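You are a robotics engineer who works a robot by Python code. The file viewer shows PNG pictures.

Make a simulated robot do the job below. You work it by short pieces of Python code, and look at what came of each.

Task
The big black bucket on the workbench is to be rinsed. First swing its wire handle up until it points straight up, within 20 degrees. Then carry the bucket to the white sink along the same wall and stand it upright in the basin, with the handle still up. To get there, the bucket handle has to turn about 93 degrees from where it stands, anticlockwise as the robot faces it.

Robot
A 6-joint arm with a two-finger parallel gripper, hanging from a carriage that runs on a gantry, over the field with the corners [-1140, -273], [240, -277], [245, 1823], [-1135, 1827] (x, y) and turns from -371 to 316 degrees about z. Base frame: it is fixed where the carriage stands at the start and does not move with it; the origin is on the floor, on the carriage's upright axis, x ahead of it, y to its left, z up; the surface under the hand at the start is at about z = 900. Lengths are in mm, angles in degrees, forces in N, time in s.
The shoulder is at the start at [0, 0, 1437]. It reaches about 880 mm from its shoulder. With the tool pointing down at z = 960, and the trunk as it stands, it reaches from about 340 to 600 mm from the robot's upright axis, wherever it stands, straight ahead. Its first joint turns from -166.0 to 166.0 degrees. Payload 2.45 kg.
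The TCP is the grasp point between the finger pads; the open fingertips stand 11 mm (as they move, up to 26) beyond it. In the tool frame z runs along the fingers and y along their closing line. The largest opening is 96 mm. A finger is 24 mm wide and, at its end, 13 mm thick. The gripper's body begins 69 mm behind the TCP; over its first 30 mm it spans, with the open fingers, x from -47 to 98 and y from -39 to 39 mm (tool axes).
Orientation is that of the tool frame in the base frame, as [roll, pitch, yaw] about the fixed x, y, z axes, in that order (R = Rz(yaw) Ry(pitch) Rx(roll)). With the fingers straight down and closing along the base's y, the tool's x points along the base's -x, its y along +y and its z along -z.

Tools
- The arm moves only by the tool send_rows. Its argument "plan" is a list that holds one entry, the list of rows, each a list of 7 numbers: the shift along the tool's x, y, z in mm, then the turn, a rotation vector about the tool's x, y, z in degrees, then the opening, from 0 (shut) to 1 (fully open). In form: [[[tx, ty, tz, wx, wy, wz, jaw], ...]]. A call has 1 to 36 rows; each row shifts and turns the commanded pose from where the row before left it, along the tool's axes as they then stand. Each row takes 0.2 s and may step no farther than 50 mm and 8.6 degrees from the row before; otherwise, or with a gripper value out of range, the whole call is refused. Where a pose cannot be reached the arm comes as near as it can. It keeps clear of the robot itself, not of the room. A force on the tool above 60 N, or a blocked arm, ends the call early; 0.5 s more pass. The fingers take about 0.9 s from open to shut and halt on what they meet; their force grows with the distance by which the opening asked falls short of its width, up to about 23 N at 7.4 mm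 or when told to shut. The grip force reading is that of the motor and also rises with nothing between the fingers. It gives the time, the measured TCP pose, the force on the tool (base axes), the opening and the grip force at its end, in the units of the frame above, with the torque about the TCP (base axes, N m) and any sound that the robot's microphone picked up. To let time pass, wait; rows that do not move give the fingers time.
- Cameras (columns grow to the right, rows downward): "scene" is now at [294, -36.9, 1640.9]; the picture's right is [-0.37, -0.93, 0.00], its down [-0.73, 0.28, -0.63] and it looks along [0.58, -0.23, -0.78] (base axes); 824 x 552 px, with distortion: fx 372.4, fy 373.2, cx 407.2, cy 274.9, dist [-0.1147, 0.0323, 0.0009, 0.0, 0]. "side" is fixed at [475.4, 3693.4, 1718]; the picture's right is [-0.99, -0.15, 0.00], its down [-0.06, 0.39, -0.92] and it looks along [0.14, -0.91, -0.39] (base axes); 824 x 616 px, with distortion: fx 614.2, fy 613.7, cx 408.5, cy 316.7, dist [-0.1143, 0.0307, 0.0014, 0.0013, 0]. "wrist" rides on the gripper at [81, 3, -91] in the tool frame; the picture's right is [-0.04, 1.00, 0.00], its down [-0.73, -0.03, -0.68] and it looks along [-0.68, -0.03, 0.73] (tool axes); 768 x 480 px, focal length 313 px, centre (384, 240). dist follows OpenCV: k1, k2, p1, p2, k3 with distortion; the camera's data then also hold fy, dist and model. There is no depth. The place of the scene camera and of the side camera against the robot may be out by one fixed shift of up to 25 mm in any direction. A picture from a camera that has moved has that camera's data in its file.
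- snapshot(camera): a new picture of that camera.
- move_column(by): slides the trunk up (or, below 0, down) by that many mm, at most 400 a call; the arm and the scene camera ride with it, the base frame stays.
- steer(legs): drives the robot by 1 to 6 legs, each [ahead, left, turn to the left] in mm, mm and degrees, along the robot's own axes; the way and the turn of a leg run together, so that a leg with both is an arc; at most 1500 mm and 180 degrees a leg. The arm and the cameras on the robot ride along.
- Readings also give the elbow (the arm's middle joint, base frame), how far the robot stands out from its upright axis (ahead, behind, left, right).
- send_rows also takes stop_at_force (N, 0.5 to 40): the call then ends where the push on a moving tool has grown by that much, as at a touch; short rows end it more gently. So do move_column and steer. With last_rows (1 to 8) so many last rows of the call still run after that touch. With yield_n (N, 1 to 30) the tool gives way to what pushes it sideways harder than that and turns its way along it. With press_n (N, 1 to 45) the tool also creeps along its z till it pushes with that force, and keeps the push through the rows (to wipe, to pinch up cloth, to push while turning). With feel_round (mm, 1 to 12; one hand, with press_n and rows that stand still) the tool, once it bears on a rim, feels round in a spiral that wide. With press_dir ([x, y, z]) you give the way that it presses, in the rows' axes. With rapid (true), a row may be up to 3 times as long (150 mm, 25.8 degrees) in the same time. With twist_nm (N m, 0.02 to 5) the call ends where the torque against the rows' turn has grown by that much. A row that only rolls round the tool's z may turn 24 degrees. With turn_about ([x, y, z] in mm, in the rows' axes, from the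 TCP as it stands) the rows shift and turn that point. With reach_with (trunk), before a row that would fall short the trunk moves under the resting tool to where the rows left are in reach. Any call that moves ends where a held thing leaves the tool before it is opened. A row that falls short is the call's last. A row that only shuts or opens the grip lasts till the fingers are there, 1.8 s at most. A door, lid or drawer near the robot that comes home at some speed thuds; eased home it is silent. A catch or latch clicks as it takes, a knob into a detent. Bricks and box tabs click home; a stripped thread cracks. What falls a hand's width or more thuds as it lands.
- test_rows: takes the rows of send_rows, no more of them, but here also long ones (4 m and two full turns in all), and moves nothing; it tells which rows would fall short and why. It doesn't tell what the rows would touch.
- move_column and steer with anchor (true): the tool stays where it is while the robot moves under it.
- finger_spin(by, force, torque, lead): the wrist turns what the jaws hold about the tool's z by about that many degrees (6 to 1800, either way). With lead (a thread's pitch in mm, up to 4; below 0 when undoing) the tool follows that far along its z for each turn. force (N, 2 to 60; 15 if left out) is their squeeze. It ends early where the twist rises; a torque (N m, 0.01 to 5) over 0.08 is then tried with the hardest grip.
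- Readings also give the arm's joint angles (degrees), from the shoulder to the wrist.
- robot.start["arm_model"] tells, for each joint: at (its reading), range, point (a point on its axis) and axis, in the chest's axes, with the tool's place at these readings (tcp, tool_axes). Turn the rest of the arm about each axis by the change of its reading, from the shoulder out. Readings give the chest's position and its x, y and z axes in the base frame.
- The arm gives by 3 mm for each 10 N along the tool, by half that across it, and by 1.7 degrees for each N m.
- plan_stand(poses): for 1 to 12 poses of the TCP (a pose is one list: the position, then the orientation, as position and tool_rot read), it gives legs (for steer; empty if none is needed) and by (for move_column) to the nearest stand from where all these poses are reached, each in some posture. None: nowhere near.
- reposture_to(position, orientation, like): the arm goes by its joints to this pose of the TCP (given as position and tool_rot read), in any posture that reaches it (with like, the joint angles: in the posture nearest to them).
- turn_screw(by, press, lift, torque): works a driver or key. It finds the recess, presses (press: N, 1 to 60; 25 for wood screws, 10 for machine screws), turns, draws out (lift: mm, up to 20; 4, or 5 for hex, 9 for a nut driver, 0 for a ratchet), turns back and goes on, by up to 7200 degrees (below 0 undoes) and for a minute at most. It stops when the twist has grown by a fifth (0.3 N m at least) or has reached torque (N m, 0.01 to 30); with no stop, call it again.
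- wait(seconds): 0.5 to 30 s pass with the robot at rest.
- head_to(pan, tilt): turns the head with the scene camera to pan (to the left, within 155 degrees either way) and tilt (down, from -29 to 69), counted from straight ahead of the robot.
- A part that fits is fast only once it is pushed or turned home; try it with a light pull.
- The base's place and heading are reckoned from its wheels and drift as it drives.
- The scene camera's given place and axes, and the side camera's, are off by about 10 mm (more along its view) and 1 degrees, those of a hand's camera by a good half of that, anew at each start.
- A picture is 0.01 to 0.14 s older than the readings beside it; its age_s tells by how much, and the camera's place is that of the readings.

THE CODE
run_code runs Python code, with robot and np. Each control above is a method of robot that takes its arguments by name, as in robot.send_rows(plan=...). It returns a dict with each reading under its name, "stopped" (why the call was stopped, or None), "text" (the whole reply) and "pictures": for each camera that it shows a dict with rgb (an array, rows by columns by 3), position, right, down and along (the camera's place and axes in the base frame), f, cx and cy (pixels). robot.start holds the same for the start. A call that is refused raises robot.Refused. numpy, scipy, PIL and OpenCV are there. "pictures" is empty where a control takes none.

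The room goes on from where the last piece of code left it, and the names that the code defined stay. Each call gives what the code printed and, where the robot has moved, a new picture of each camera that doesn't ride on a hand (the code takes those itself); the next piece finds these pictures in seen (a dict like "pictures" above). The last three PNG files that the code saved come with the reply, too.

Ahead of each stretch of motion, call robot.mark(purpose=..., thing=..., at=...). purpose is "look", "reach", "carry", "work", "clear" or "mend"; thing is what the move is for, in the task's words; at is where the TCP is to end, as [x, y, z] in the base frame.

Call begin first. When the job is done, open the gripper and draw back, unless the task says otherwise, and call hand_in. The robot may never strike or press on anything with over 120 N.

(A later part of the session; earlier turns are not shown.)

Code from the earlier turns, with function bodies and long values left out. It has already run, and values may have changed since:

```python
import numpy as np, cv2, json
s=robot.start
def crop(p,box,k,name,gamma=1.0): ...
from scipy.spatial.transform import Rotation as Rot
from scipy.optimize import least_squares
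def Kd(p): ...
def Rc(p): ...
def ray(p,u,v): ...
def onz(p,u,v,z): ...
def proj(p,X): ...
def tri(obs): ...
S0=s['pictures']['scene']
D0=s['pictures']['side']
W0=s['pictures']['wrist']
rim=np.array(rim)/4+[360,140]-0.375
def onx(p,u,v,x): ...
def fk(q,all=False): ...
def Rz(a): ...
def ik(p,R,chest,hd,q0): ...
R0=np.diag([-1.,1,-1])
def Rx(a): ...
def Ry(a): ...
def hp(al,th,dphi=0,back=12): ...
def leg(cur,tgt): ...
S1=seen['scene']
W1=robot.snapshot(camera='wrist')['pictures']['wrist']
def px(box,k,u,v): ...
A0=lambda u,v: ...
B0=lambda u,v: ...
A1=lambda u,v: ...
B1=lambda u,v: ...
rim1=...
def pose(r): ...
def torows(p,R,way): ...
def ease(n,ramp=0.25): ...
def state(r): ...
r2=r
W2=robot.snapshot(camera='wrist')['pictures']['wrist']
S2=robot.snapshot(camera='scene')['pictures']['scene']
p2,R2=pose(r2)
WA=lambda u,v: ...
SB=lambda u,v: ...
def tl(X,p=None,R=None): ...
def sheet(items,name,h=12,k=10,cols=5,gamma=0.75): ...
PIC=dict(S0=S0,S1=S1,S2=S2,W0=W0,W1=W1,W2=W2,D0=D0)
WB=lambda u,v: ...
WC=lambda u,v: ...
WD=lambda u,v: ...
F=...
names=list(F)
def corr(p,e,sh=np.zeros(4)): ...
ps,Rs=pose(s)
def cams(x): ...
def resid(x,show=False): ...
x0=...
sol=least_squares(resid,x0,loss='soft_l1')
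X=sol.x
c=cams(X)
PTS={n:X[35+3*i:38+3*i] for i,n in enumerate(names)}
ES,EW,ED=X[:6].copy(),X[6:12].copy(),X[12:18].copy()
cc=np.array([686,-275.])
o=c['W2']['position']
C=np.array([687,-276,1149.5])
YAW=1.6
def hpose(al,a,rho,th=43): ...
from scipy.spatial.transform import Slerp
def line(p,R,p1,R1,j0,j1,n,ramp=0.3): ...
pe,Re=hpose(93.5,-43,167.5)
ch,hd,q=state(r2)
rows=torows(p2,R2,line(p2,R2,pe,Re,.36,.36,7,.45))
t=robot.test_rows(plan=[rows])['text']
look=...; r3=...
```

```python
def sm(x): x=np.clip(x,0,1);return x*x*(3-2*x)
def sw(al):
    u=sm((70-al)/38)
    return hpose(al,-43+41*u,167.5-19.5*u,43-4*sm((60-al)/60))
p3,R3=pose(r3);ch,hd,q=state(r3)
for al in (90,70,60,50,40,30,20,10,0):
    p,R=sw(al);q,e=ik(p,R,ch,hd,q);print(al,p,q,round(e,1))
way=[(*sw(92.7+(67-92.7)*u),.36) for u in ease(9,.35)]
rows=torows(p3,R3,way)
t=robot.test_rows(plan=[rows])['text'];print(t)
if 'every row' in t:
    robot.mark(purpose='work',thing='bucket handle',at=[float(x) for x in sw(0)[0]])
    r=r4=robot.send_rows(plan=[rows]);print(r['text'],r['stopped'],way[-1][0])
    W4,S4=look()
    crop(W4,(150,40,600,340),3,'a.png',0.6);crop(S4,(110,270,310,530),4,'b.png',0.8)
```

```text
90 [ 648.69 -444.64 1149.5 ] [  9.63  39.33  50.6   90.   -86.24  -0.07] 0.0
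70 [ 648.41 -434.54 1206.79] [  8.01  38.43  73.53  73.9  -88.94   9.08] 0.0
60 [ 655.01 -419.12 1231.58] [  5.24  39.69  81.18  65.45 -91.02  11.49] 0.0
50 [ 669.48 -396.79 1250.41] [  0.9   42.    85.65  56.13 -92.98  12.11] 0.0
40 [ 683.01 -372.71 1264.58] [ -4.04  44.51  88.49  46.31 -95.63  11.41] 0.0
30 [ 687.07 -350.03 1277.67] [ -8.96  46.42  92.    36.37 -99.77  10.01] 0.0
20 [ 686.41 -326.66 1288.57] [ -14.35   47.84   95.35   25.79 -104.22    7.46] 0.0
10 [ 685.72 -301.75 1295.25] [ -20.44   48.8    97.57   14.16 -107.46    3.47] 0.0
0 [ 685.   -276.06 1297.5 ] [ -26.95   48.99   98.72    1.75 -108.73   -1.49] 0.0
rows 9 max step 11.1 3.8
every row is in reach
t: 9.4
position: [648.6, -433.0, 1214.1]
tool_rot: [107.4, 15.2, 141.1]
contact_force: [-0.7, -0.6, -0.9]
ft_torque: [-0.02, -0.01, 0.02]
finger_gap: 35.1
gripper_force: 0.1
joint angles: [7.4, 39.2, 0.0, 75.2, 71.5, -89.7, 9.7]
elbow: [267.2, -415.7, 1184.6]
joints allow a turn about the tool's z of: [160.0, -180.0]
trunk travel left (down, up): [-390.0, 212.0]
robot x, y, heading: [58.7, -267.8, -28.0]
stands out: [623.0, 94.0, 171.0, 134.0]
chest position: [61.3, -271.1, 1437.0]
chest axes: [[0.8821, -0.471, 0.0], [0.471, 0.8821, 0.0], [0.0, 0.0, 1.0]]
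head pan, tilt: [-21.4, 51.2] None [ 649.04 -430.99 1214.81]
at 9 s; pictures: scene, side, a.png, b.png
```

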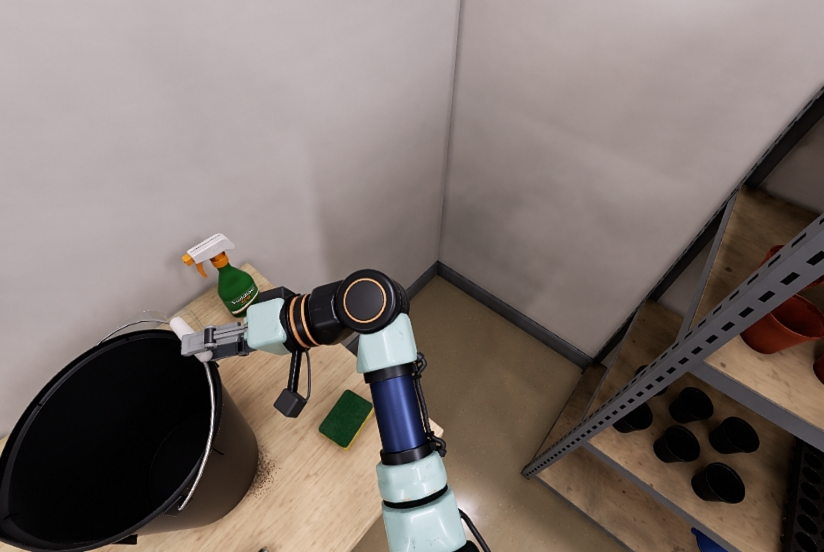

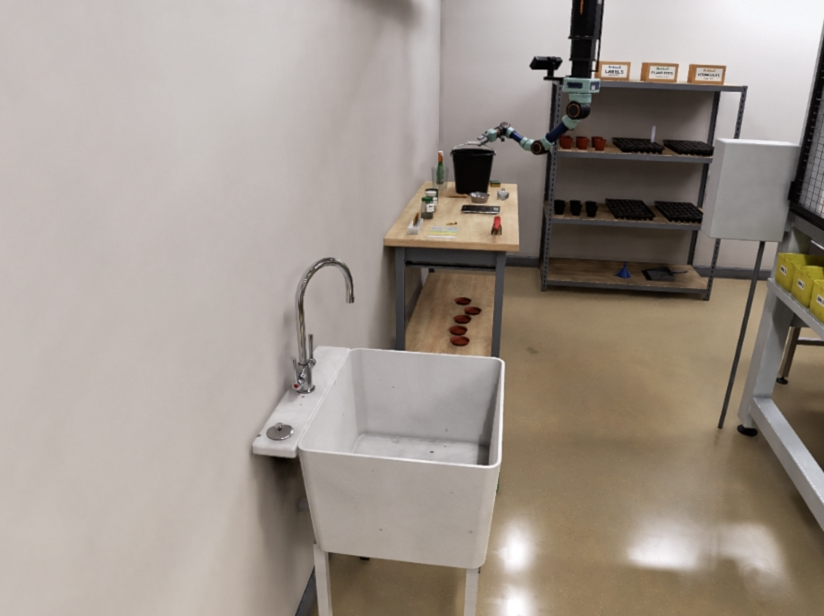

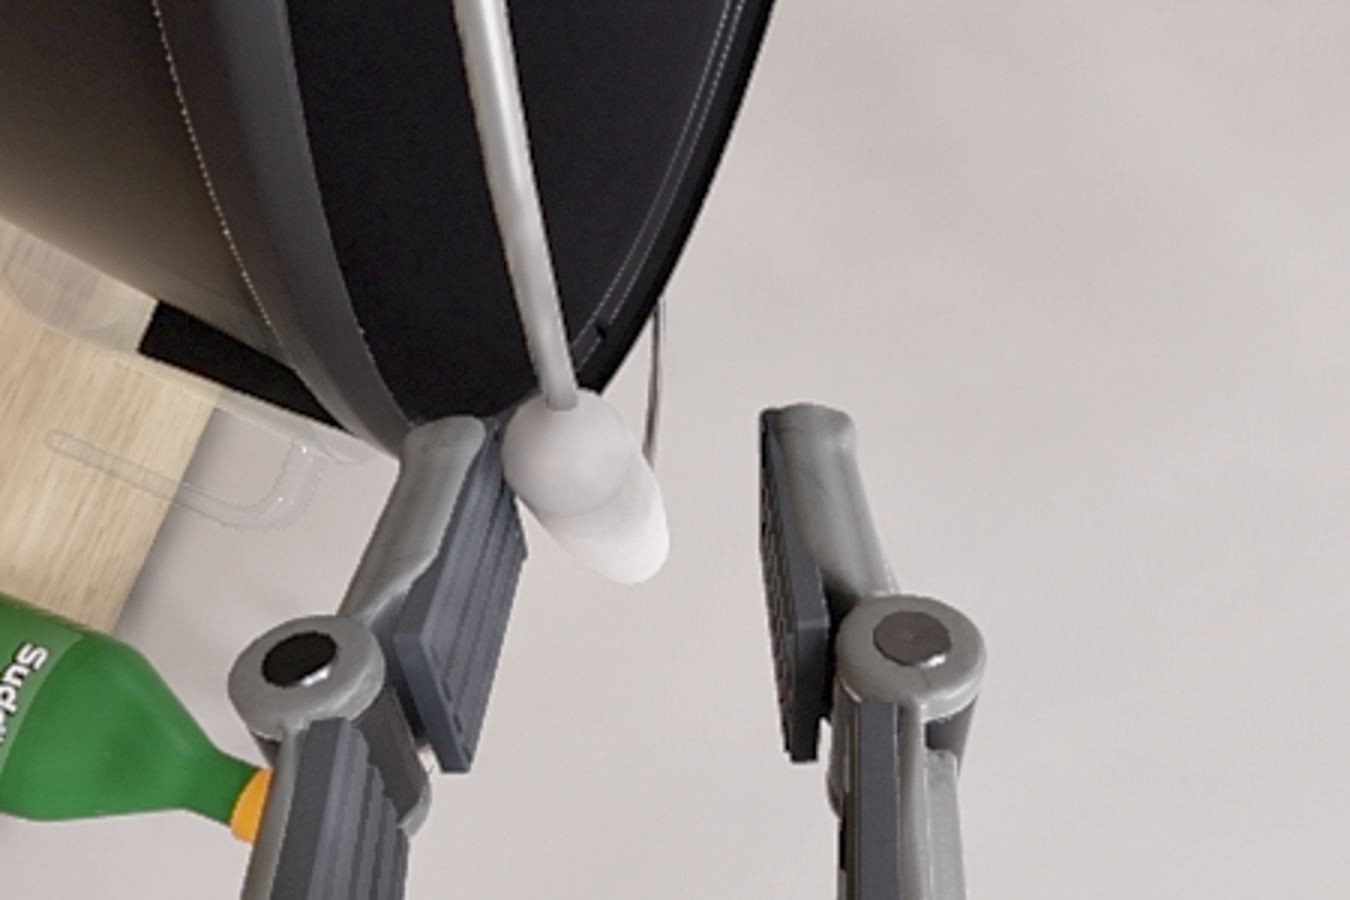

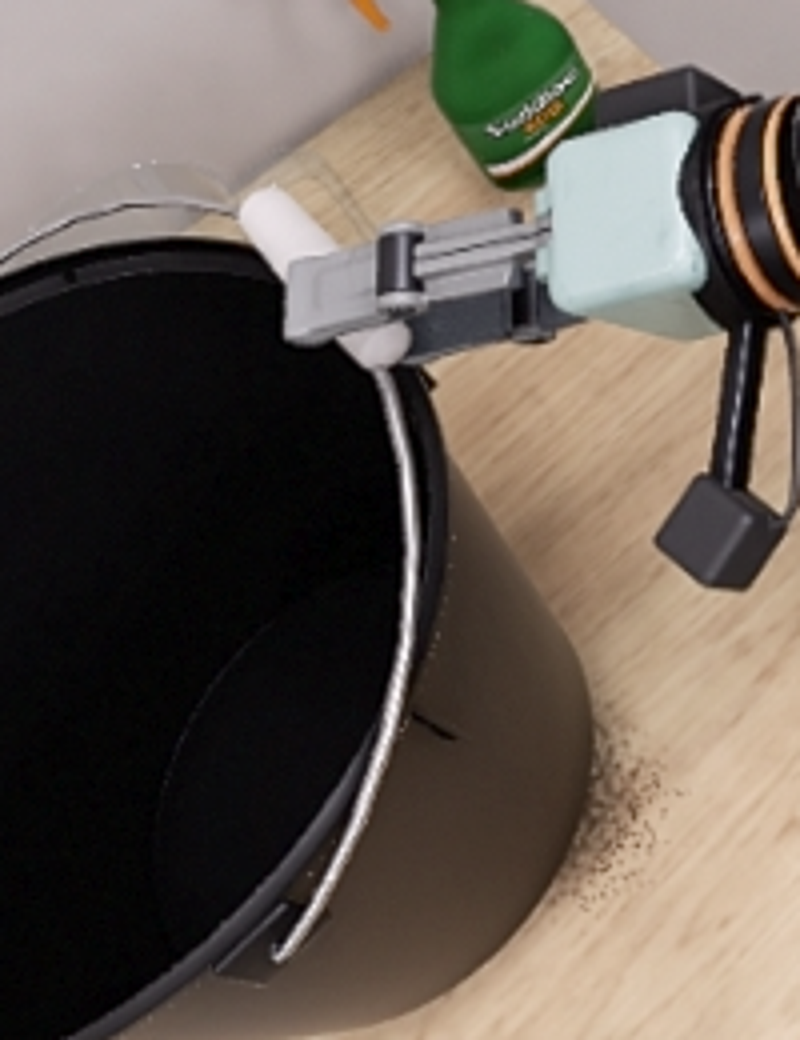

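```python
p4,R4=pose(r4)
pc,Rcmd=way[-1][0],way[-1][1]
p4m=(p4+pc)/2
way=[(*sw(67*(1-u)),.36) for u in ease(17,.25)]
rows=torows(p4m,R4,way)
t=robot.test_rows(plan=[rows])['text'];print(t)
if 'every row' in t:
    robot.mark(purpose='work',thing='bucket handle',at=[float(x) for x in sw(0)[0]])
    r=r5=robot.send_rows(plan=[rows]);print(r['text'],r['stopped'],way[-1][0])
    W5,S5=look()
    crop(W5,(0,0,768,480),2,'a.png',0.6);crop(S5,(0,230,310,552),3,'b.png',0.8)
```

```text
rows 17 max step 15.8 4.8
every row is in reach
t: 13.3
position: [684.3, -276.2, 1297.6]
tool_rot: [179.9, 39.2, -178.7]
contact_force: [0.3, 0.2, 0.2]
ft_torque: [-0.02, 0.03, 0.0]
finger_gap: 35.1
gripper_force: 0.0
joint angles: [-27.0, 49.2, 0.0, 98.4, 1.7, -108.4, -1.3]
elbow: [351.6, -275.1, 1233.6]
joints allow a turn about the tool's z of: [170.0, -170.0]
trunk travel left (down, up): [-390.0, 212.0]
robot x, y, heading: [58.7, -267.8, -28.0]
stands out: [592.0, 97.0, 328.0, 134.0]
chest position: [61.3, -271.1, 1437.0]
chest axes: [[0.8821, -0.471, 0.0], [0.471, 0.8821, 0.0], [0.0, 0.0, 1.0]]
head pan, tilt: [-21.4, 51.2] None [ 685.   -276.06 1297.5 ]
at 13 s; pictures: scene, side, a.png, b.png
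```

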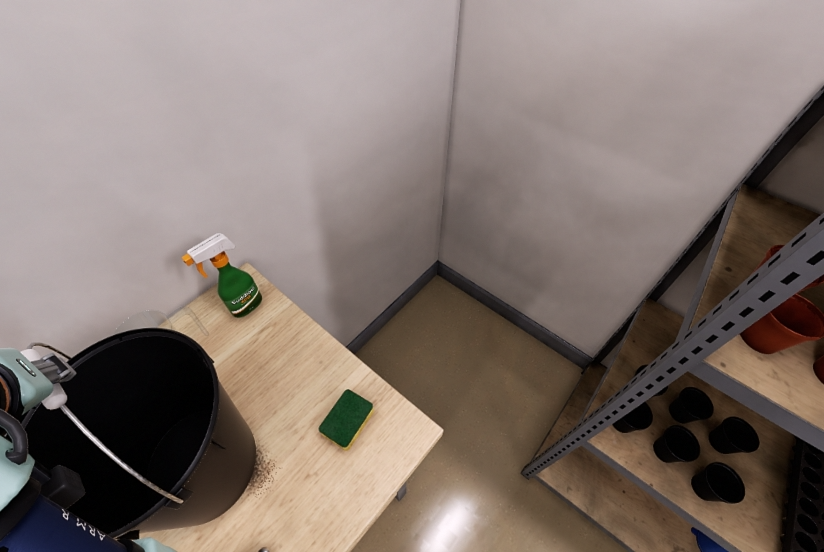

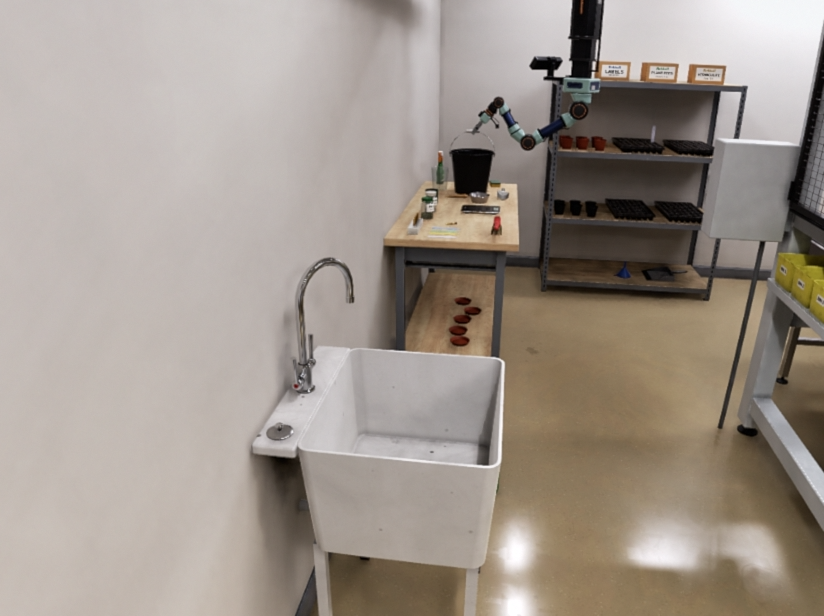

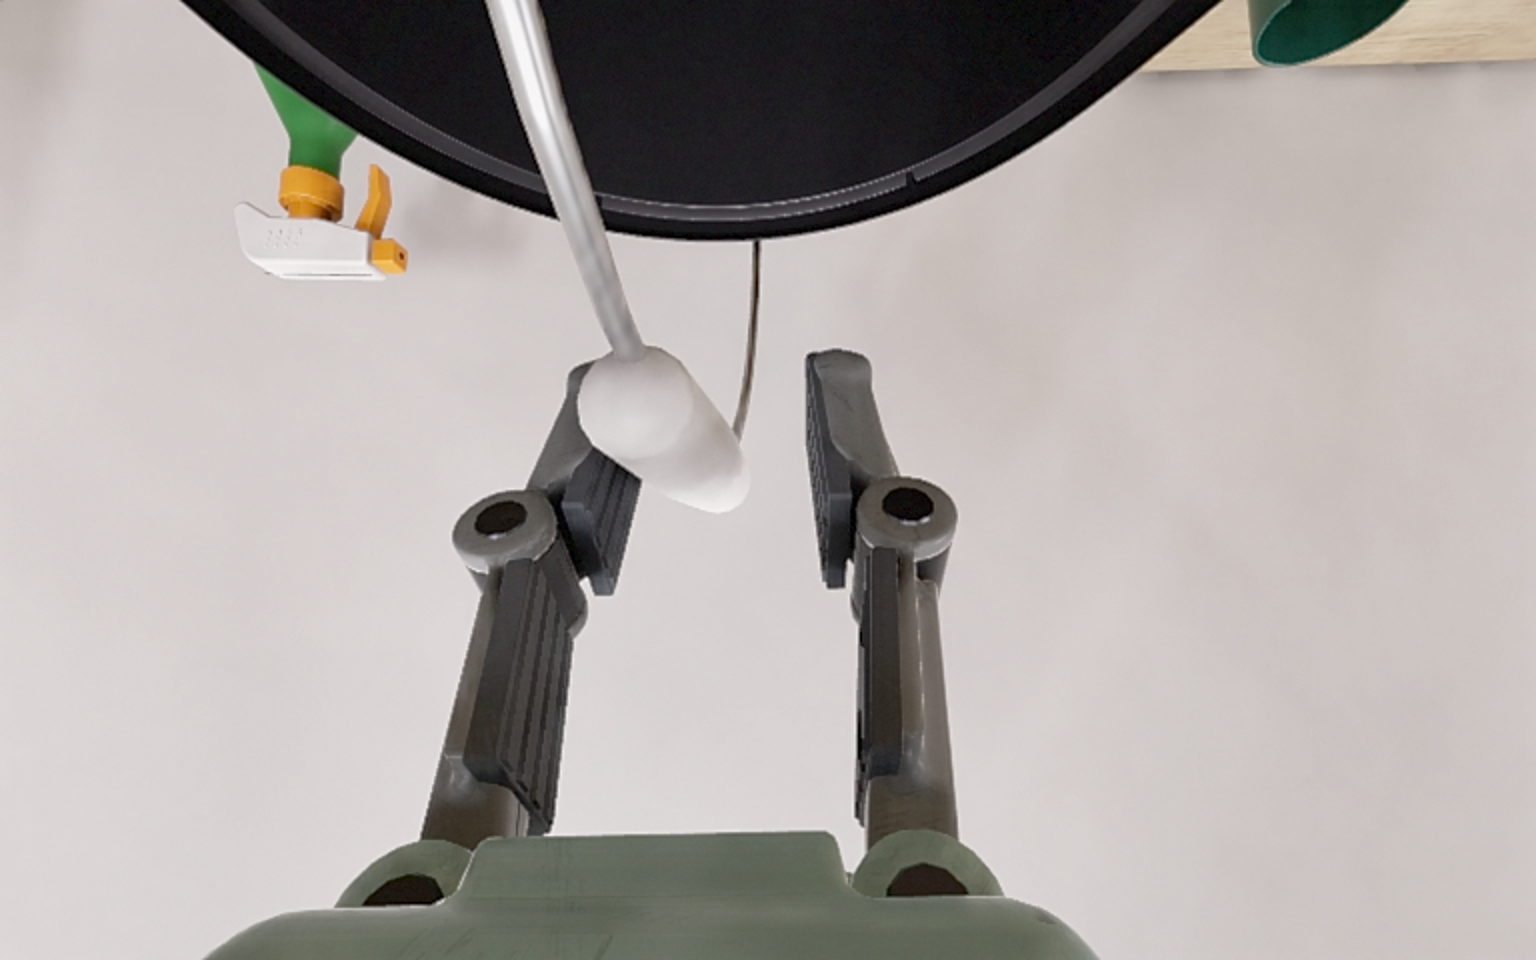

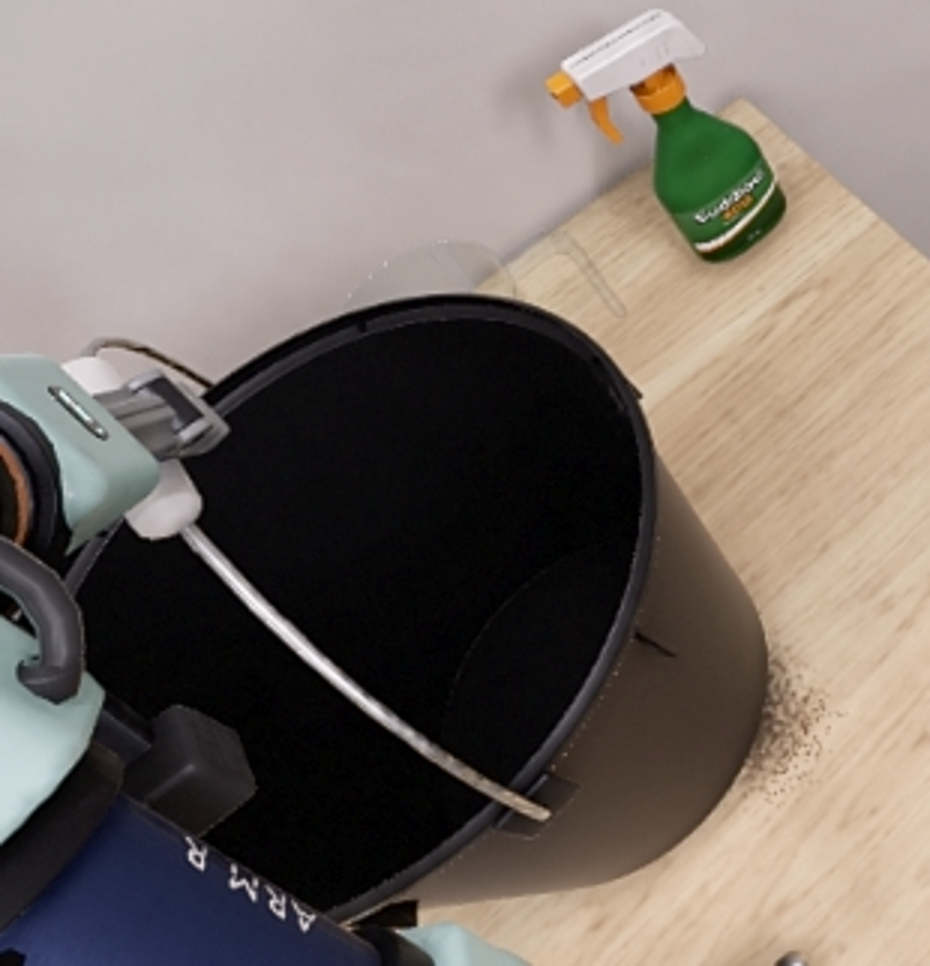

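```python
p5,R5=pose(r5)
S5B=lambda u,v:px((0,230),3,u,v)
sn,e=tri([(W5,*WA(634,403)),(S5,*S5B(163,510))]);print('near',sn,e)
sf=onz(W5,*WA(719,482),sn[2]);print('far(z)',sf, 'far(x)',onx(W5,*WA(719,482),sn[0]+80.6))
print('pivot',onz(S5,*S5B(543,815),1150.1))
print('m3',onz(S5,*S5B(362,325),1158),'m4',onz(S5,*S5B(596,361),1158),'m2',onz(W5,*WA(911,179),1157.5))
rim5=[S5B(u,v) for u,v in[(250,352),(320,315),(400,296),(480,294),(540,308),(590,342),(630,395),(655,460),(655,540),(635,615),(600,690),(550,760),(480,830),(400,885)]]
for p,rr in((S5,rim5),(W5,[WA(*a) for a in[(200,18),(300,102),(400,160),(500,203),(650,237),(800,232),(900,205),(1000,163),(1100,102),(1200,25)]])):
    P=np.array([onz(p,u,v,1164) for u,v in rr])
    f=least_squares(lambda c:np.hypot(P[:,0]-c[0],P[:,1]-c[1])-141.7,[700,-280]);print(f.x,f.fun)
print(tri([(W5,*WA(389,256)),(c['S0'],497.3,161.7),(c['S2'],187.2,259.5)]))
D=corr(seen['side'],ED)
crop(D,(420,85,560,215),7,'a.png',0.7);print((proj(D,[p5,[540,-277,1150],[834,-272,1150]])-[420,85]+.5)*7)
```

```text
near [ 653.01 -284.62 1294.24] [array([7.9, 7.2]), array([ 3.9, -0.2])]
far(z) [ 715.23 -279.33 1294.24] far(x) [ 733.61 -280.7  1291.34]
pivot [ 545.33 -284.84 1150.1 ]
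m3 [ 816.23 -333.32 1158.  ] m4 [ 701.87 -409.05 1158.  ] m2 [ 798.83 -204.73 1157.5 ]
[ 694.95 -274.23] [ 4.65  4.66  0.42 -1.48 -1.46 -2.56 -2.05  1.06  2.15  2.1   2.29  1.71
  0.98 -0.29]
[ 688.06 -280.23] [-2.89  1.06  1.41  1.8   1.29 -0.88 -2.86 -1.48  0.34  3.35]
(array([ 924.85, -492.96, 1117.19]), [array([2.4, 2.3]), array([0.4, 0.3]), array([1.2, 0.5])])
[[381.86 314.8 ]
 [536.45 484.88]
 [211.18 477.07]]
at 13 s; pictures: a.png
```

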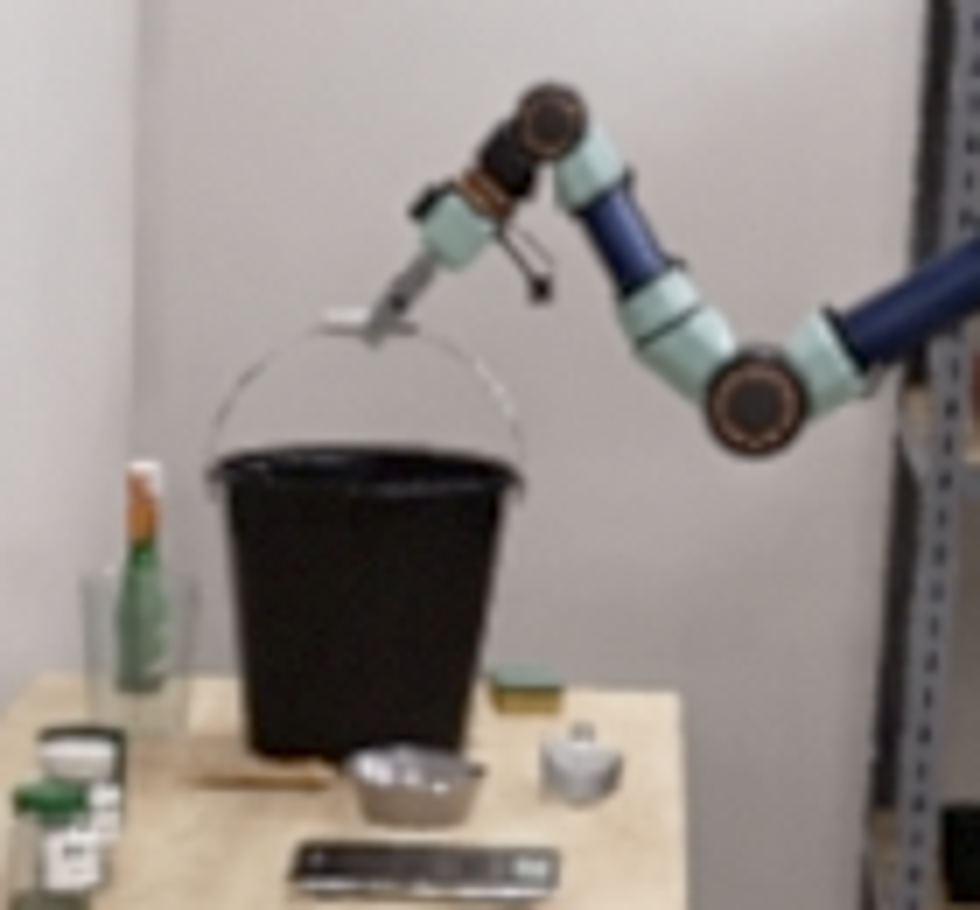

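```python
pg=np.array([691,-276,1295.5]);Rg=Rz(3.6)@Ry(-39)@R0
way=line(p5,R5,pg,Rg,.36,.27,3,.5)+[(pg,Rg,0.0),(pg,Rg,0.0)]
rows=torows(p5,R5,way)
robot.mark(purpose='reach',thing='bucket handle',at=[float(x) for x in pg])
r=r6=robot.send_rows(plan=[rows]);print(r['text'],r['stopped'])
W6,S6=look();crop(W6,(0,0,768,480),1,'a.png',0.7)
```

```text
rows 5 max step 3.5 1.1
t: 14.9
position: [693.9, -277.0, 1295.2]
tool_rot: [-179.9, 39.1, -176.4]
contact_force: [0.8, 0.2, -0.2]
mean force: [-0.1, -0.09, -0.02]
ft_torque: [-0.01, -0.02, -0.02]
finger_gap: 20.0
gripper_force: 22.1
joint angles: [-26.4, 49.7, 0.0, 96.3, 3.5, -107.0, -3.1]
elbow: [352.5, -278.3, 1238.4]
joints allow a turn about the tool's z of: [170.0, -170.0]
trunk travel left (down, up): [-390.0, 212.0]
robot x, y, heading: [58.7, -267.8, -28.0]
stands out: [595.0, 96.0, 325.0, 134.0]
chest position: [61.3, -271.1, 1437.0]
chest axes: [[0.8821, -0.471, 0.0], [0.471, 0.8821, 0.0], [0.0, 0.0, 1.0]]
head pan, tilt: [-21.4, 51.2] None
at 15 s; pictures: scene, side, a.png
```

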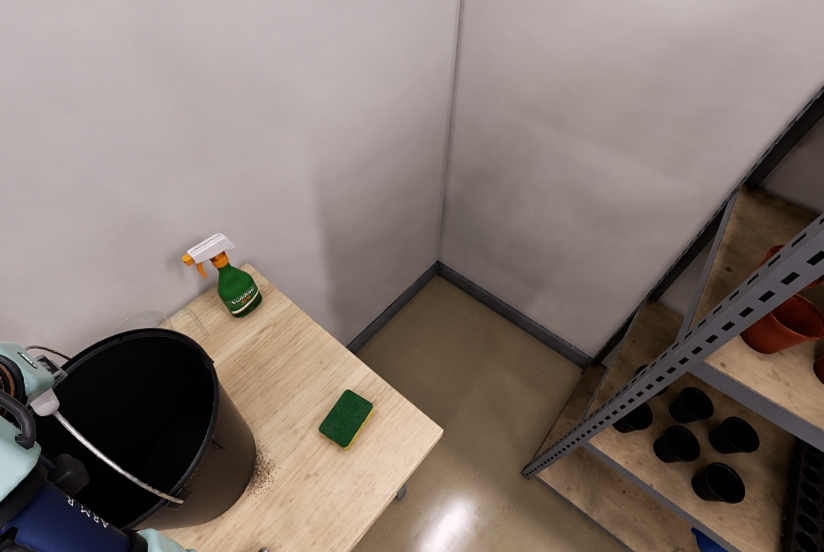

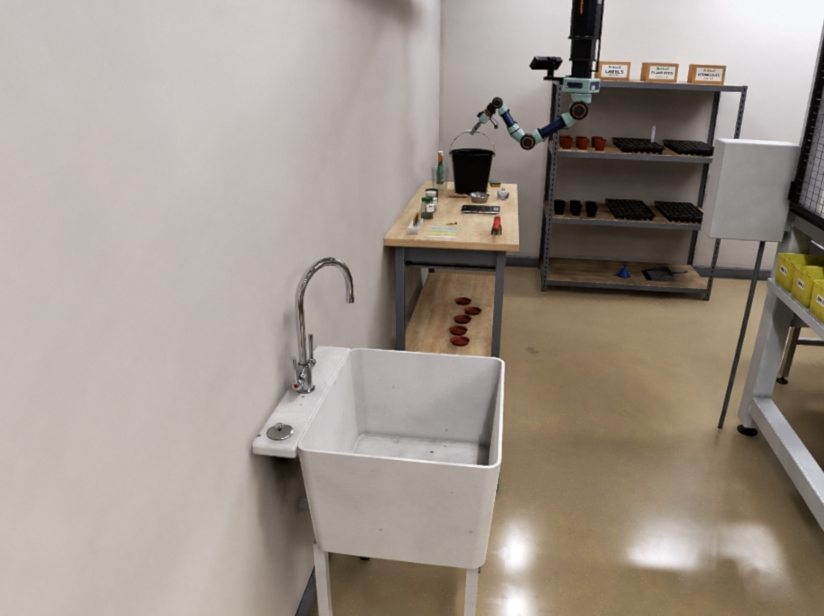

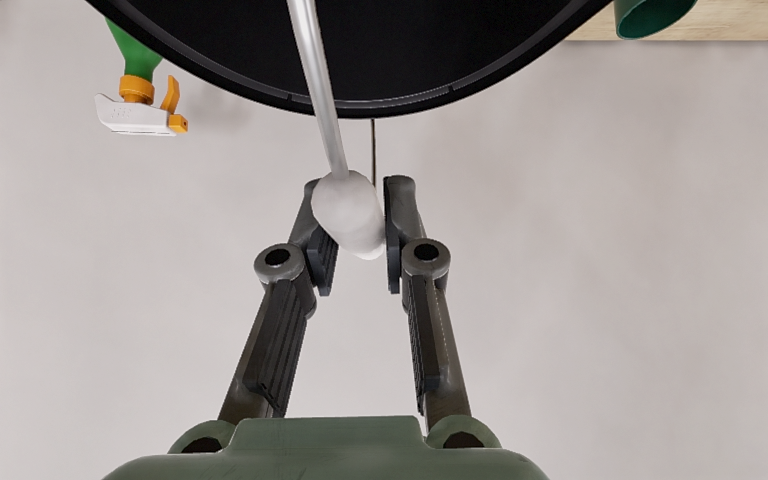

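```python
robot.mark(purpose='carry',thing='bucket',at=[694,-277,1435])
r=robot.move_column(by=140);print(r['text'],r['stopped'])
robot.mark(purpose='look',thing='sink',at=[694,-277,1435])
r=r7=robot.head_to(pan=75,tilt=48);print(r['text'],r['stopped'])
W7,S7=look();crop(W7,(0,0,768,480),1,'a.png',0.7)
```

```text
t: 17.2
position: [693.1, -275.7, 1434.8]
tool_rot: [180.0, 39.1, -176.5]
contact_force: [0.6, 0.0, -3.9]
ft_torque: [0.03, 0.0, -0.01]
finger_gap: 20.0
gripper_force: 22.8
joint angles: [-26.4, 49.9, 0.0, 96.2, 3.5, -107.2, -3.0]
elbow: [353.9, -277.9, 1375.6]
trunk travel left (down, up): [-530.0, 72.0]
robot x, y, heading: [58.7, -267.8, -28.0]
stands out: [595.0, 96.0, 325.0, 134.0]
chest position: [59.0, -269.7, 1575.9]
chest axes: [[0.8821, -0.471, -0.0002], [0.471, 0.8821, -0.0001], [0.0002, 0.0, 1.0]]
head pan, tilt: [-21.4, 51.2] None
t: 19.3
position: [692.8, -275.7, 1435.2]
tool_rot: [180.0, 39.1, -176.5]
contact_force: [-0.5, 0.2, -3.6]
ft_torque: [0.01, 0.02, 0.0]
finger_gap: 20.0
gripper_force: 22.5
joint angles: [-26.4, 49.9, 0.0, 96.3, 3.5, -107.2, -3.0]
elbow: [353.9, -277.9, 1375.6]
trunk travel left (down, up): [-530.0, 72.0]
robot x, y, heading: [58.7, -267.8, -28.0]
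stands out: [594.0, 97.0, 325.0, 94.0]
chest position: [59.0, -269.7, 1576.0]
chest axes: [[0.8821, -0.471, -0.0003], [0.471, 0.8821, -0.0001], [0.0003, 0.0, 1.0]]
head pan, tilt: [75.0, 48.0] None
at 19 s; pictures: scene, side, a.png
```

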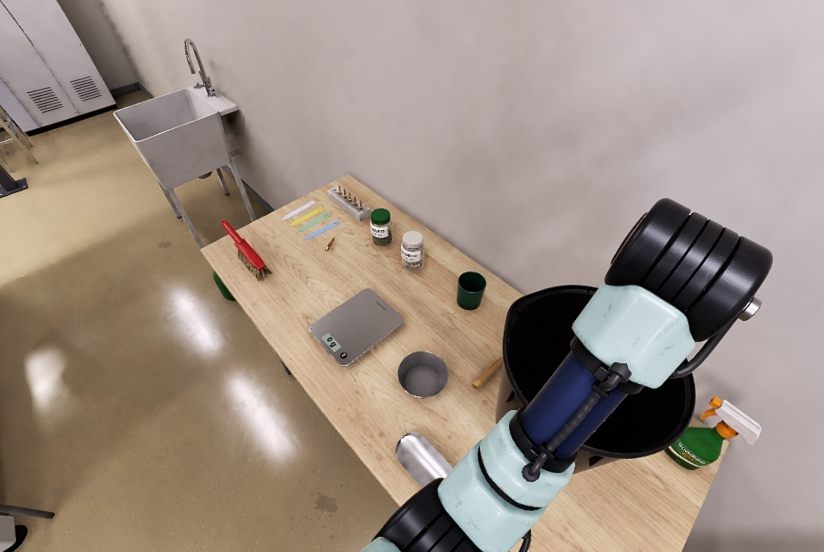

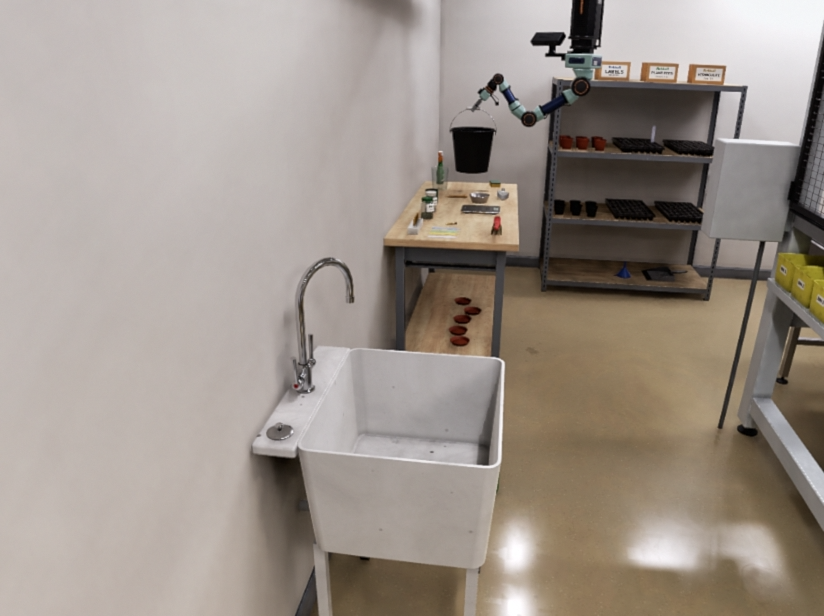

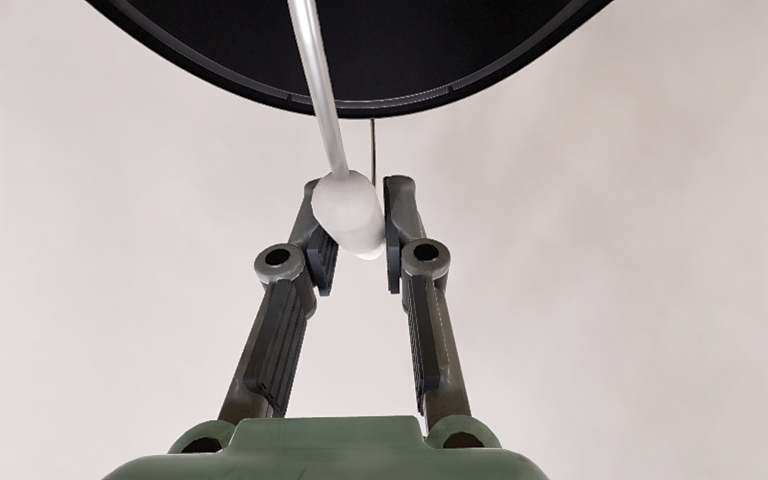

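```python
D7=corr(seen['side'],ED)
crop(S7,(100,25,260,205),6,'a.png')
print('spout',tri([(S7,193,73),(D7,350,302)]))
print('tap top',tri([(S7,188,39),(D7,330,258)]))
print('tap base',tri([(S7,212,95),(D7,304,389)]))
print('front near',tri([(S7,134,143),(D7,503,360)]))
print('front far',tri([(S7,114,112),(D7,499,465)]))
print('ledge near',tri([(S7,237,106),(D7,318,346)]))
print('back near',tri([(S7,218,112),(D7,351,349)]))
print('table',onz(S7,201,249,900),onz(D7,519,246,900),onz(S7,348,174,900),onz(D7,384,240,900))
print(S7['position'])
```

```text
spout (array([ 878.49, 2143.18, 1072.19]), [array([ 1. , -1.4]), array([2.9, 2. ])])
tap top (array([ 922.65, 2197.54, 1223.67]), [array([-0.1,  0.2]), array([-0.3, -0.4])])
tap base (array([ 978.42, 2295.84,  870.22]), [array([ 1. , -1.2]), array([3.1, 2. ])])
front near (array([ 431.19, 2017.52,  864.3 ]), [array([ 3.7, -1.5]), array([6.7, 0.7])])
front far (array([ 437.89, 2549.26,  870.11]), [array([ 2.3, -0.8]), array([6.2, 0.7])])
ledge near (array([1023.45, 2015.72,  863.59]), [array([ 0.9, -1.2]), array([2.3, 1.6])])
back near (array([ 909.82, 2025.92,  865.13]), [array([ 1.4, -1.6]), array([3.5, 2.1])])
table [374.2  880.68 900.  ] [395.01 910.91 900.  ] [1023.41  883.41  900.  ] [1032.8   909.74  900.  ]
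[ 297.31 -279.28 1782.64]
at 19 s; pictures: a.png
```

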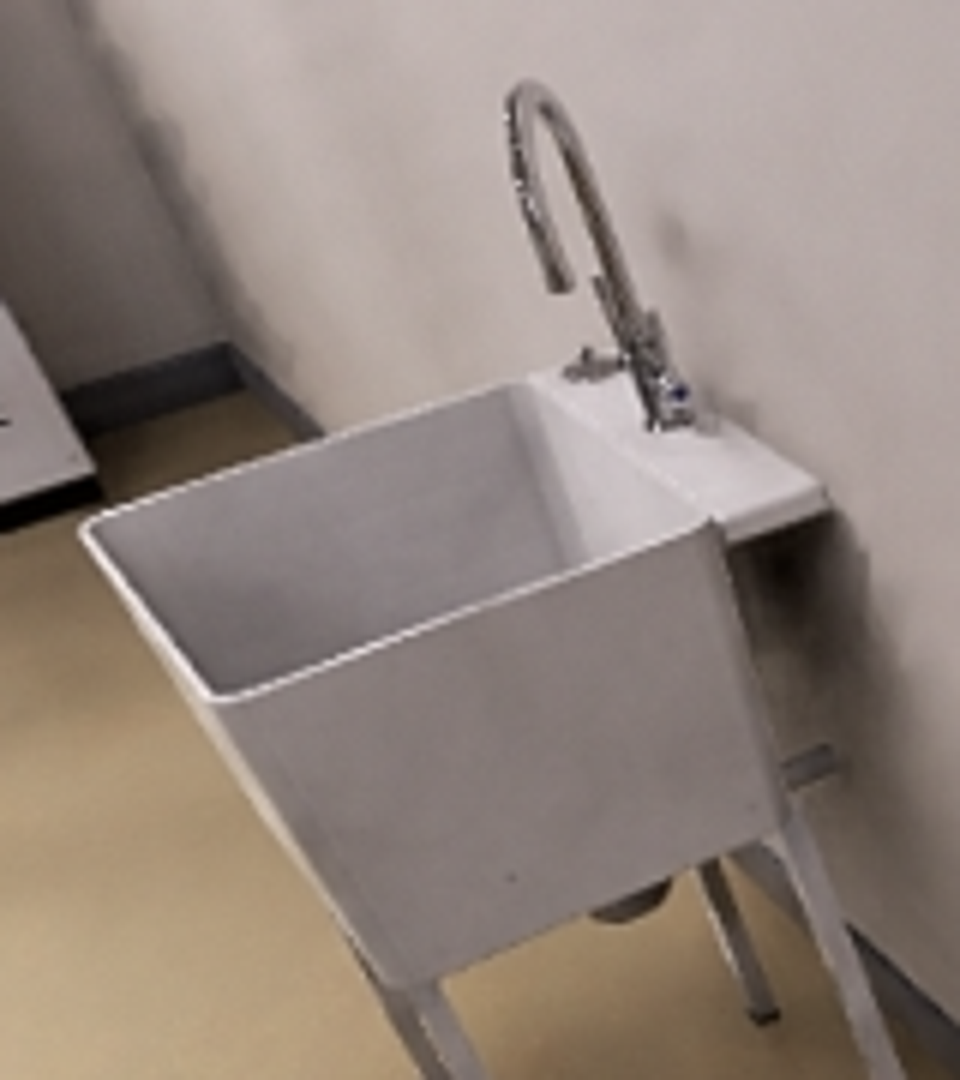

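```python
cur=r7['robot x, y, heading']
A=[25,800,-28];B=[180,1450,20]
legs=[leg(cur,A),leg(A,B)];print(legs)
robot.mark(purpose='carry',thing='bucket',at=[608,1917,1435])
r=r8=robot.steer(legs=legs);print(r['text'],r['stopped'])
W8,S8=look();crop(W8,(0,0,768,480),1,'a.png',0.7)
```

```text
[[-531.05706862212, 926.9902479888777, 0.0], [112.54309556318668, 678.9089568923013, 48.0]]
t: 28.3
position: [604.6, 1914.2, 1435.7]
tool_rot: [-180.0, 39.0, -128.2]
contact_force: [-0.4, 0.0, -4.1]
ft_torque: [0.01, 0.02, 0.01]
finger_gap: 20.0
gripper_force: 23.0
joint angles: [-26.4, 49.9, 0.0, 96.3, 3.5, -107.2, -3.1]
elbow: [380.2, 1658.4, 1376.9]
trunk travel left (down, up): [-529.0, 73.0]
robot x, y, heading: [184.2, 1448.8, 20.2]
stands out: [594.0, 97.0, 325.0, 94.0]
chest position: [178.4, 1446.8, 1575.5]
chest axes: [[0.9388, 0.3444, -0.0003], [-0.3444, 0.9388, -0.0002], [0.0002, 0.0003, 1.0]]
head pan, tilt: [75.0, 48.0] None
at 28 s; pictures: scene, side, a.png
```

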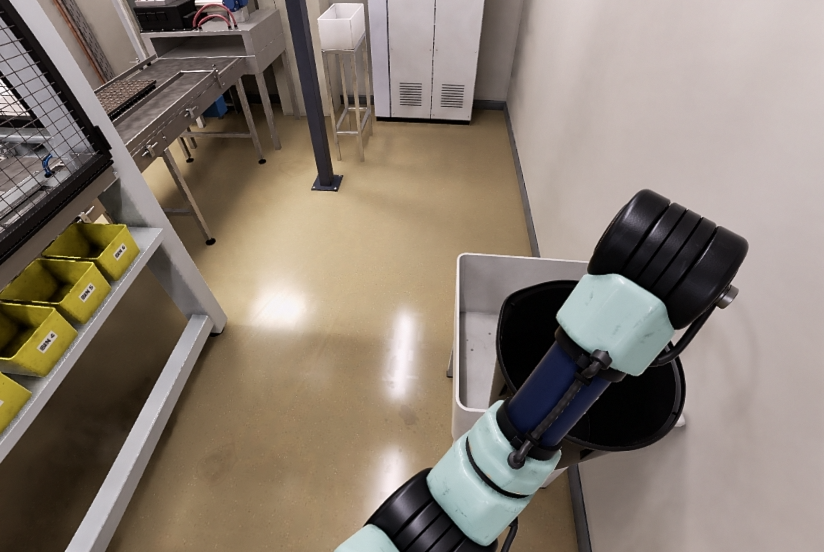

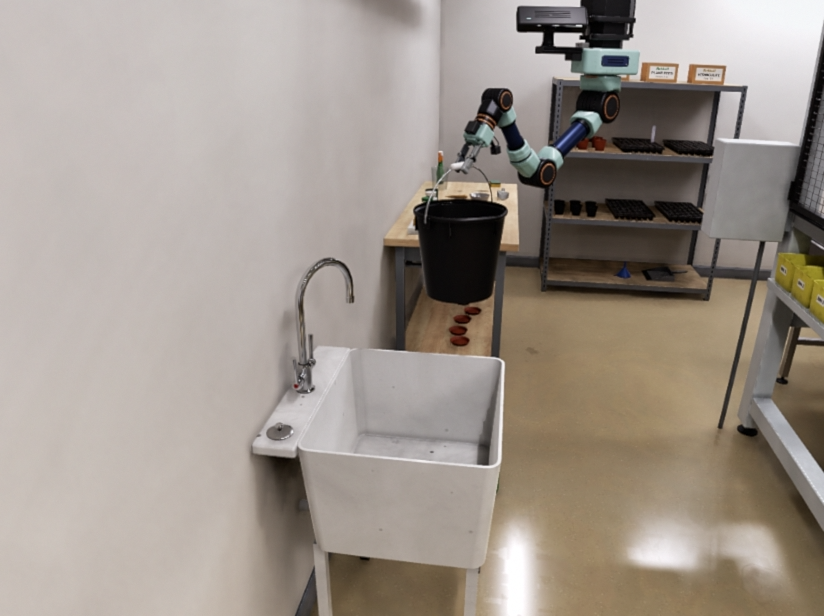

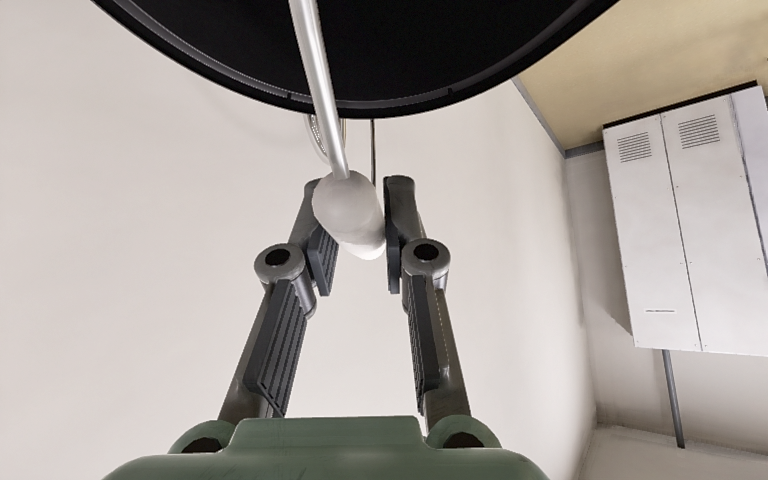

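```python
D8=corr(seen['side'],ED);p8,R8=pose(r8)
print('tcp in side',proj(D8,[p8,r8['elbow'],p8-[0,0,395]]))
crop(S8,(435,235,705,500),4,'a.png',0.9);crop(D8,(395,75,575,315),4,'b.png',0.7)
print('front far',tri([(S8,459,255),(D8,498,465)]))
print('front near',tri([(S8,457,406),(D8,502.5,360)]))
print('ledge near',tri([(S8,686,424),(D8,318,346)]))
print('tap top',tri([(W8,328,165),(D8,330,258)]))
for z in (850,865,880):
    print(z,'S',[onz(S8,u,v,z)[:2] for u,v in[(457,270),(455,390),(480,254),(580,262),(475,410),(686,424)]])
    print(z,'D',[onz(D8,u,v,z)[:2] for u,v in[(500.5,450),(503.5,370),(470,465.5),(320,451.5),(470,356),(318,346),(325,398)]])
def ony(p,u,v,y):
    r=ray(p,u,v); o=np.array(p['position'],float); return o+r*(y-o[1])/r[1]
print('floor edge',ony(D8,420,438,2040),ony(S8,480,311,2520))
```

```text
tcp in side [[460.75 162.41]
 [535.36 170.39]
 [457.01 291.03]]
front far (array([ 442.13, 2535.35,  859.34]), [array([3.3, 0.2]), array([5.1, 0.7])])
front near (array([ 441.25, 1998.08,  854.32]), [array([4.4, 0.4]), array([3.7, 0.5])])
ledge near (array([1034.99, 1989.54,  852.39]), [array([ 2.4, -0.3]), array([1.4, 1. ])])
tap top (array([ 930.29, 2181.41, 1223.64]), [array([ 1.7, -3.6]), array([-1.4, -2.3])])
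850 S [array([ 424.88, 2472.99]), array([ 424.28, 2043.74]), array([ 505.4 , 2556.59]), array([ 859.07, 2551.2 ]), array([ 476.57, 1993.16]), array([1029.88, 1989.36])]
850 D [array([ 448.99, 2461.5 ]), array([ 448.38, 2052.66]), array([ 517.16, 2532.6 ]), array([ 873.43, 2533.42]), array([ 553.34, 1975.03]), array([1043.15, 1978.26]), array([ 930.09, 2291.06])]
865 S [array([ 423.59, 2459.23]), array([ 422.99, 2036.89]), array([ 502.81, 2541.49]), array([ 850.79, 2536.19]), array([ 474.44, 1987.12]), array([1018.85, 1983.39])]
865 D [array([ 449.47, 2482.82]), array([ 448.87, 2081.05]), array([ 516.46, 2552.69]), array([ 866.57, 2553.48]), array([ 552.01, 2004.76]), array([1033.35, 2007.93]), array([ 922.25, 2315.32])]
880 S [array([ 422.29, 2445.48]), array([ 421.71, 2030.04]), array([ 500.22, 2526.39]), array([ 842.51, 2521.18]), array([ 472.31, 1981.09]), array([1007.82, 1977.41])]
880 D [array([ 449.95, 2504.13]), array([ 449.36, 2109.43]), array([ 515.76, 2572.77]), array([ 859.7 , 2573.55]), array([ 550.69, 2034.48]), array([1023.55, 2037.61]), array([ 914.4 , 2339.59])]
floor edge [ 700.06 2040.    573.21] [ 544.16 2520.    564.61]
at 28 s; pictures: a.png, b.png
```

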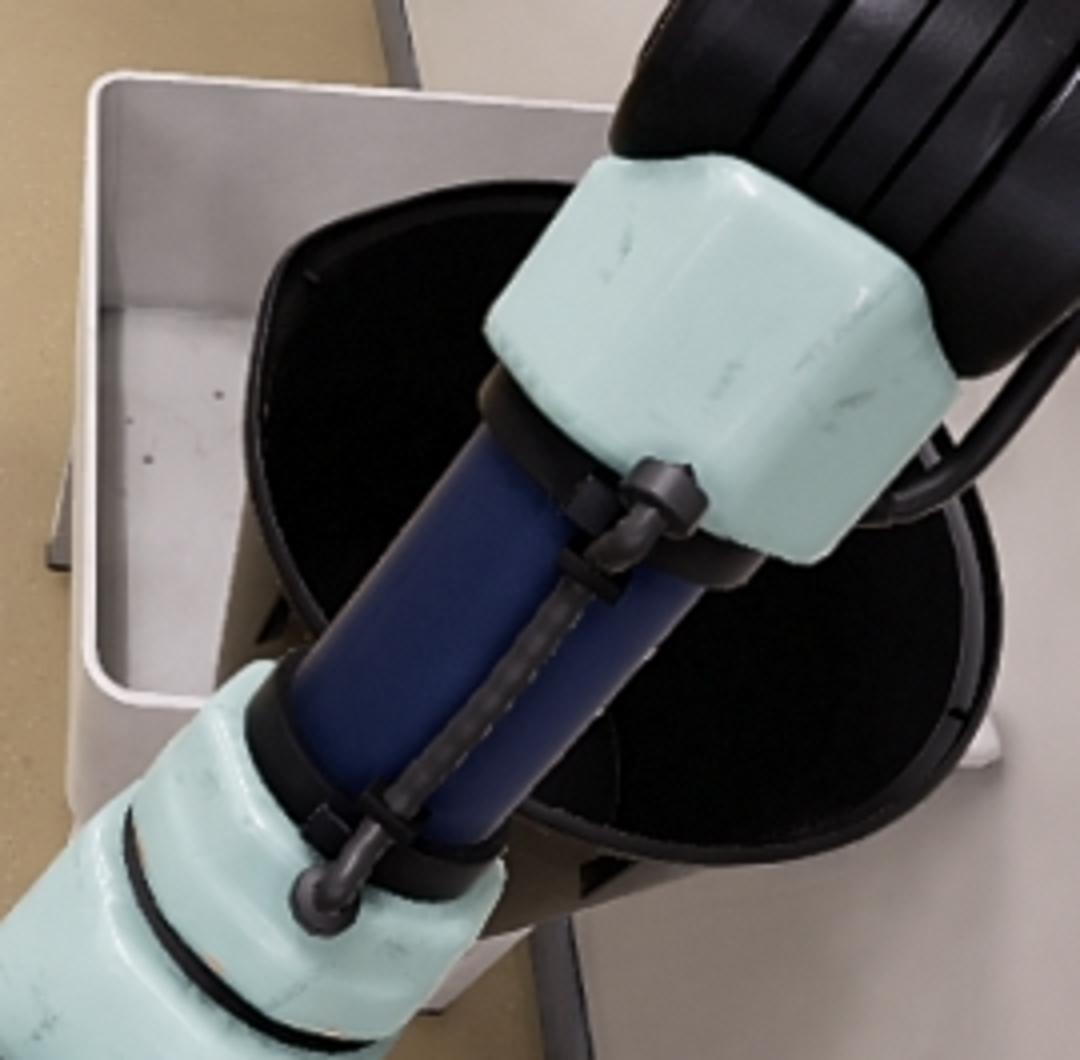

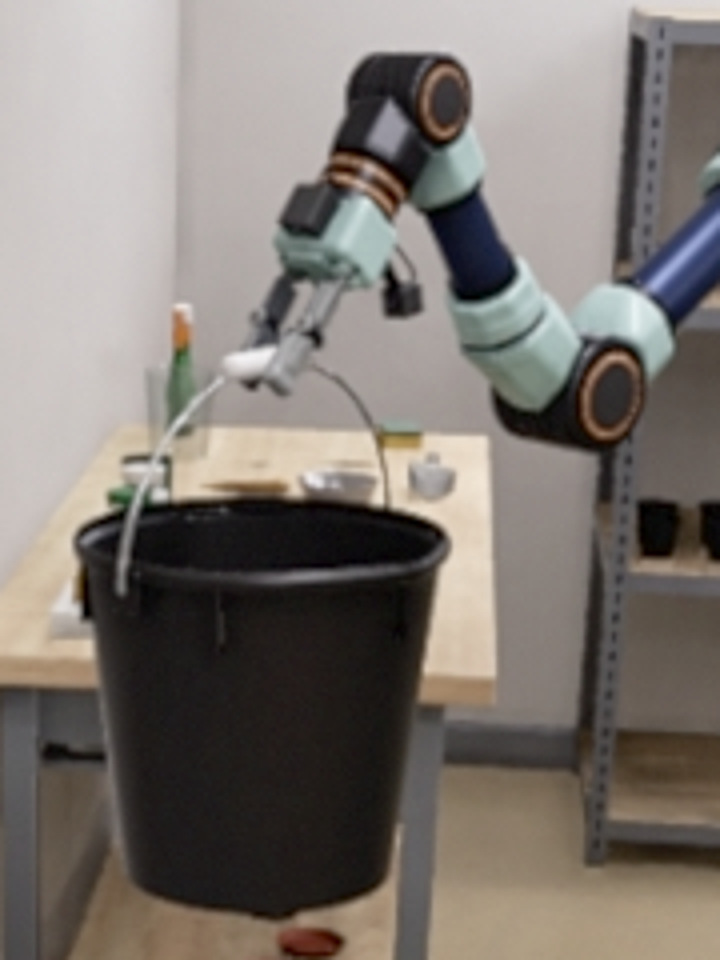

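```python
cur=r8['robot x, y, heading']
legs=[leg(cur,[228,1800,cur[2]])];print(legs)
robot.mark(purpose='carry',thing='bucket',at=[649,2265,1435])
r=r9=robot.steer(legs=legs);print(r['text'],r['stopped'])
W9,S9=look();crop(W9,(0,0,768,480),1,'a.png',0.7);crop(S9,(430,300,700,552),4,'b.png')
```

```text
[[162.37472188515395, 314.47468847702027, 0.0]]
t: 30.8
position: [648.4, 2268.1, 1435.8]
tool_rot: [-180.0, 39.0, -128.3]
contact_force: [0.2, 0.1, -5.0]
ft_torque: [0.01, 0.03, 0.01]
finger_gap: 20.0
gripper_force: 23.1
joint angles: [-26.4, 49.9, 0.0, 96.3, 3.5, -107.2, -3.1]
elbow: [424.2, 2015.2, 1376.0]
trunk travel left (down, up): [-529.0, 73.0]
robot x, y, heading: [222.7, 1800.5, 20.3]
stands out: [594.0, 97.0, 325.0, 94.0]
chest position: [221.3, 1800.7, 1575.3]
chest axes: [[0.9391, 0.3437, -0.0003], [-0.3437, 0.9391, -0.0002], [0.0002, 0.0002, 1.0]]
head pan, tilt: [75.0, 48.0] None
at 31 s; pictures: scene, side, a.png, b.png
```

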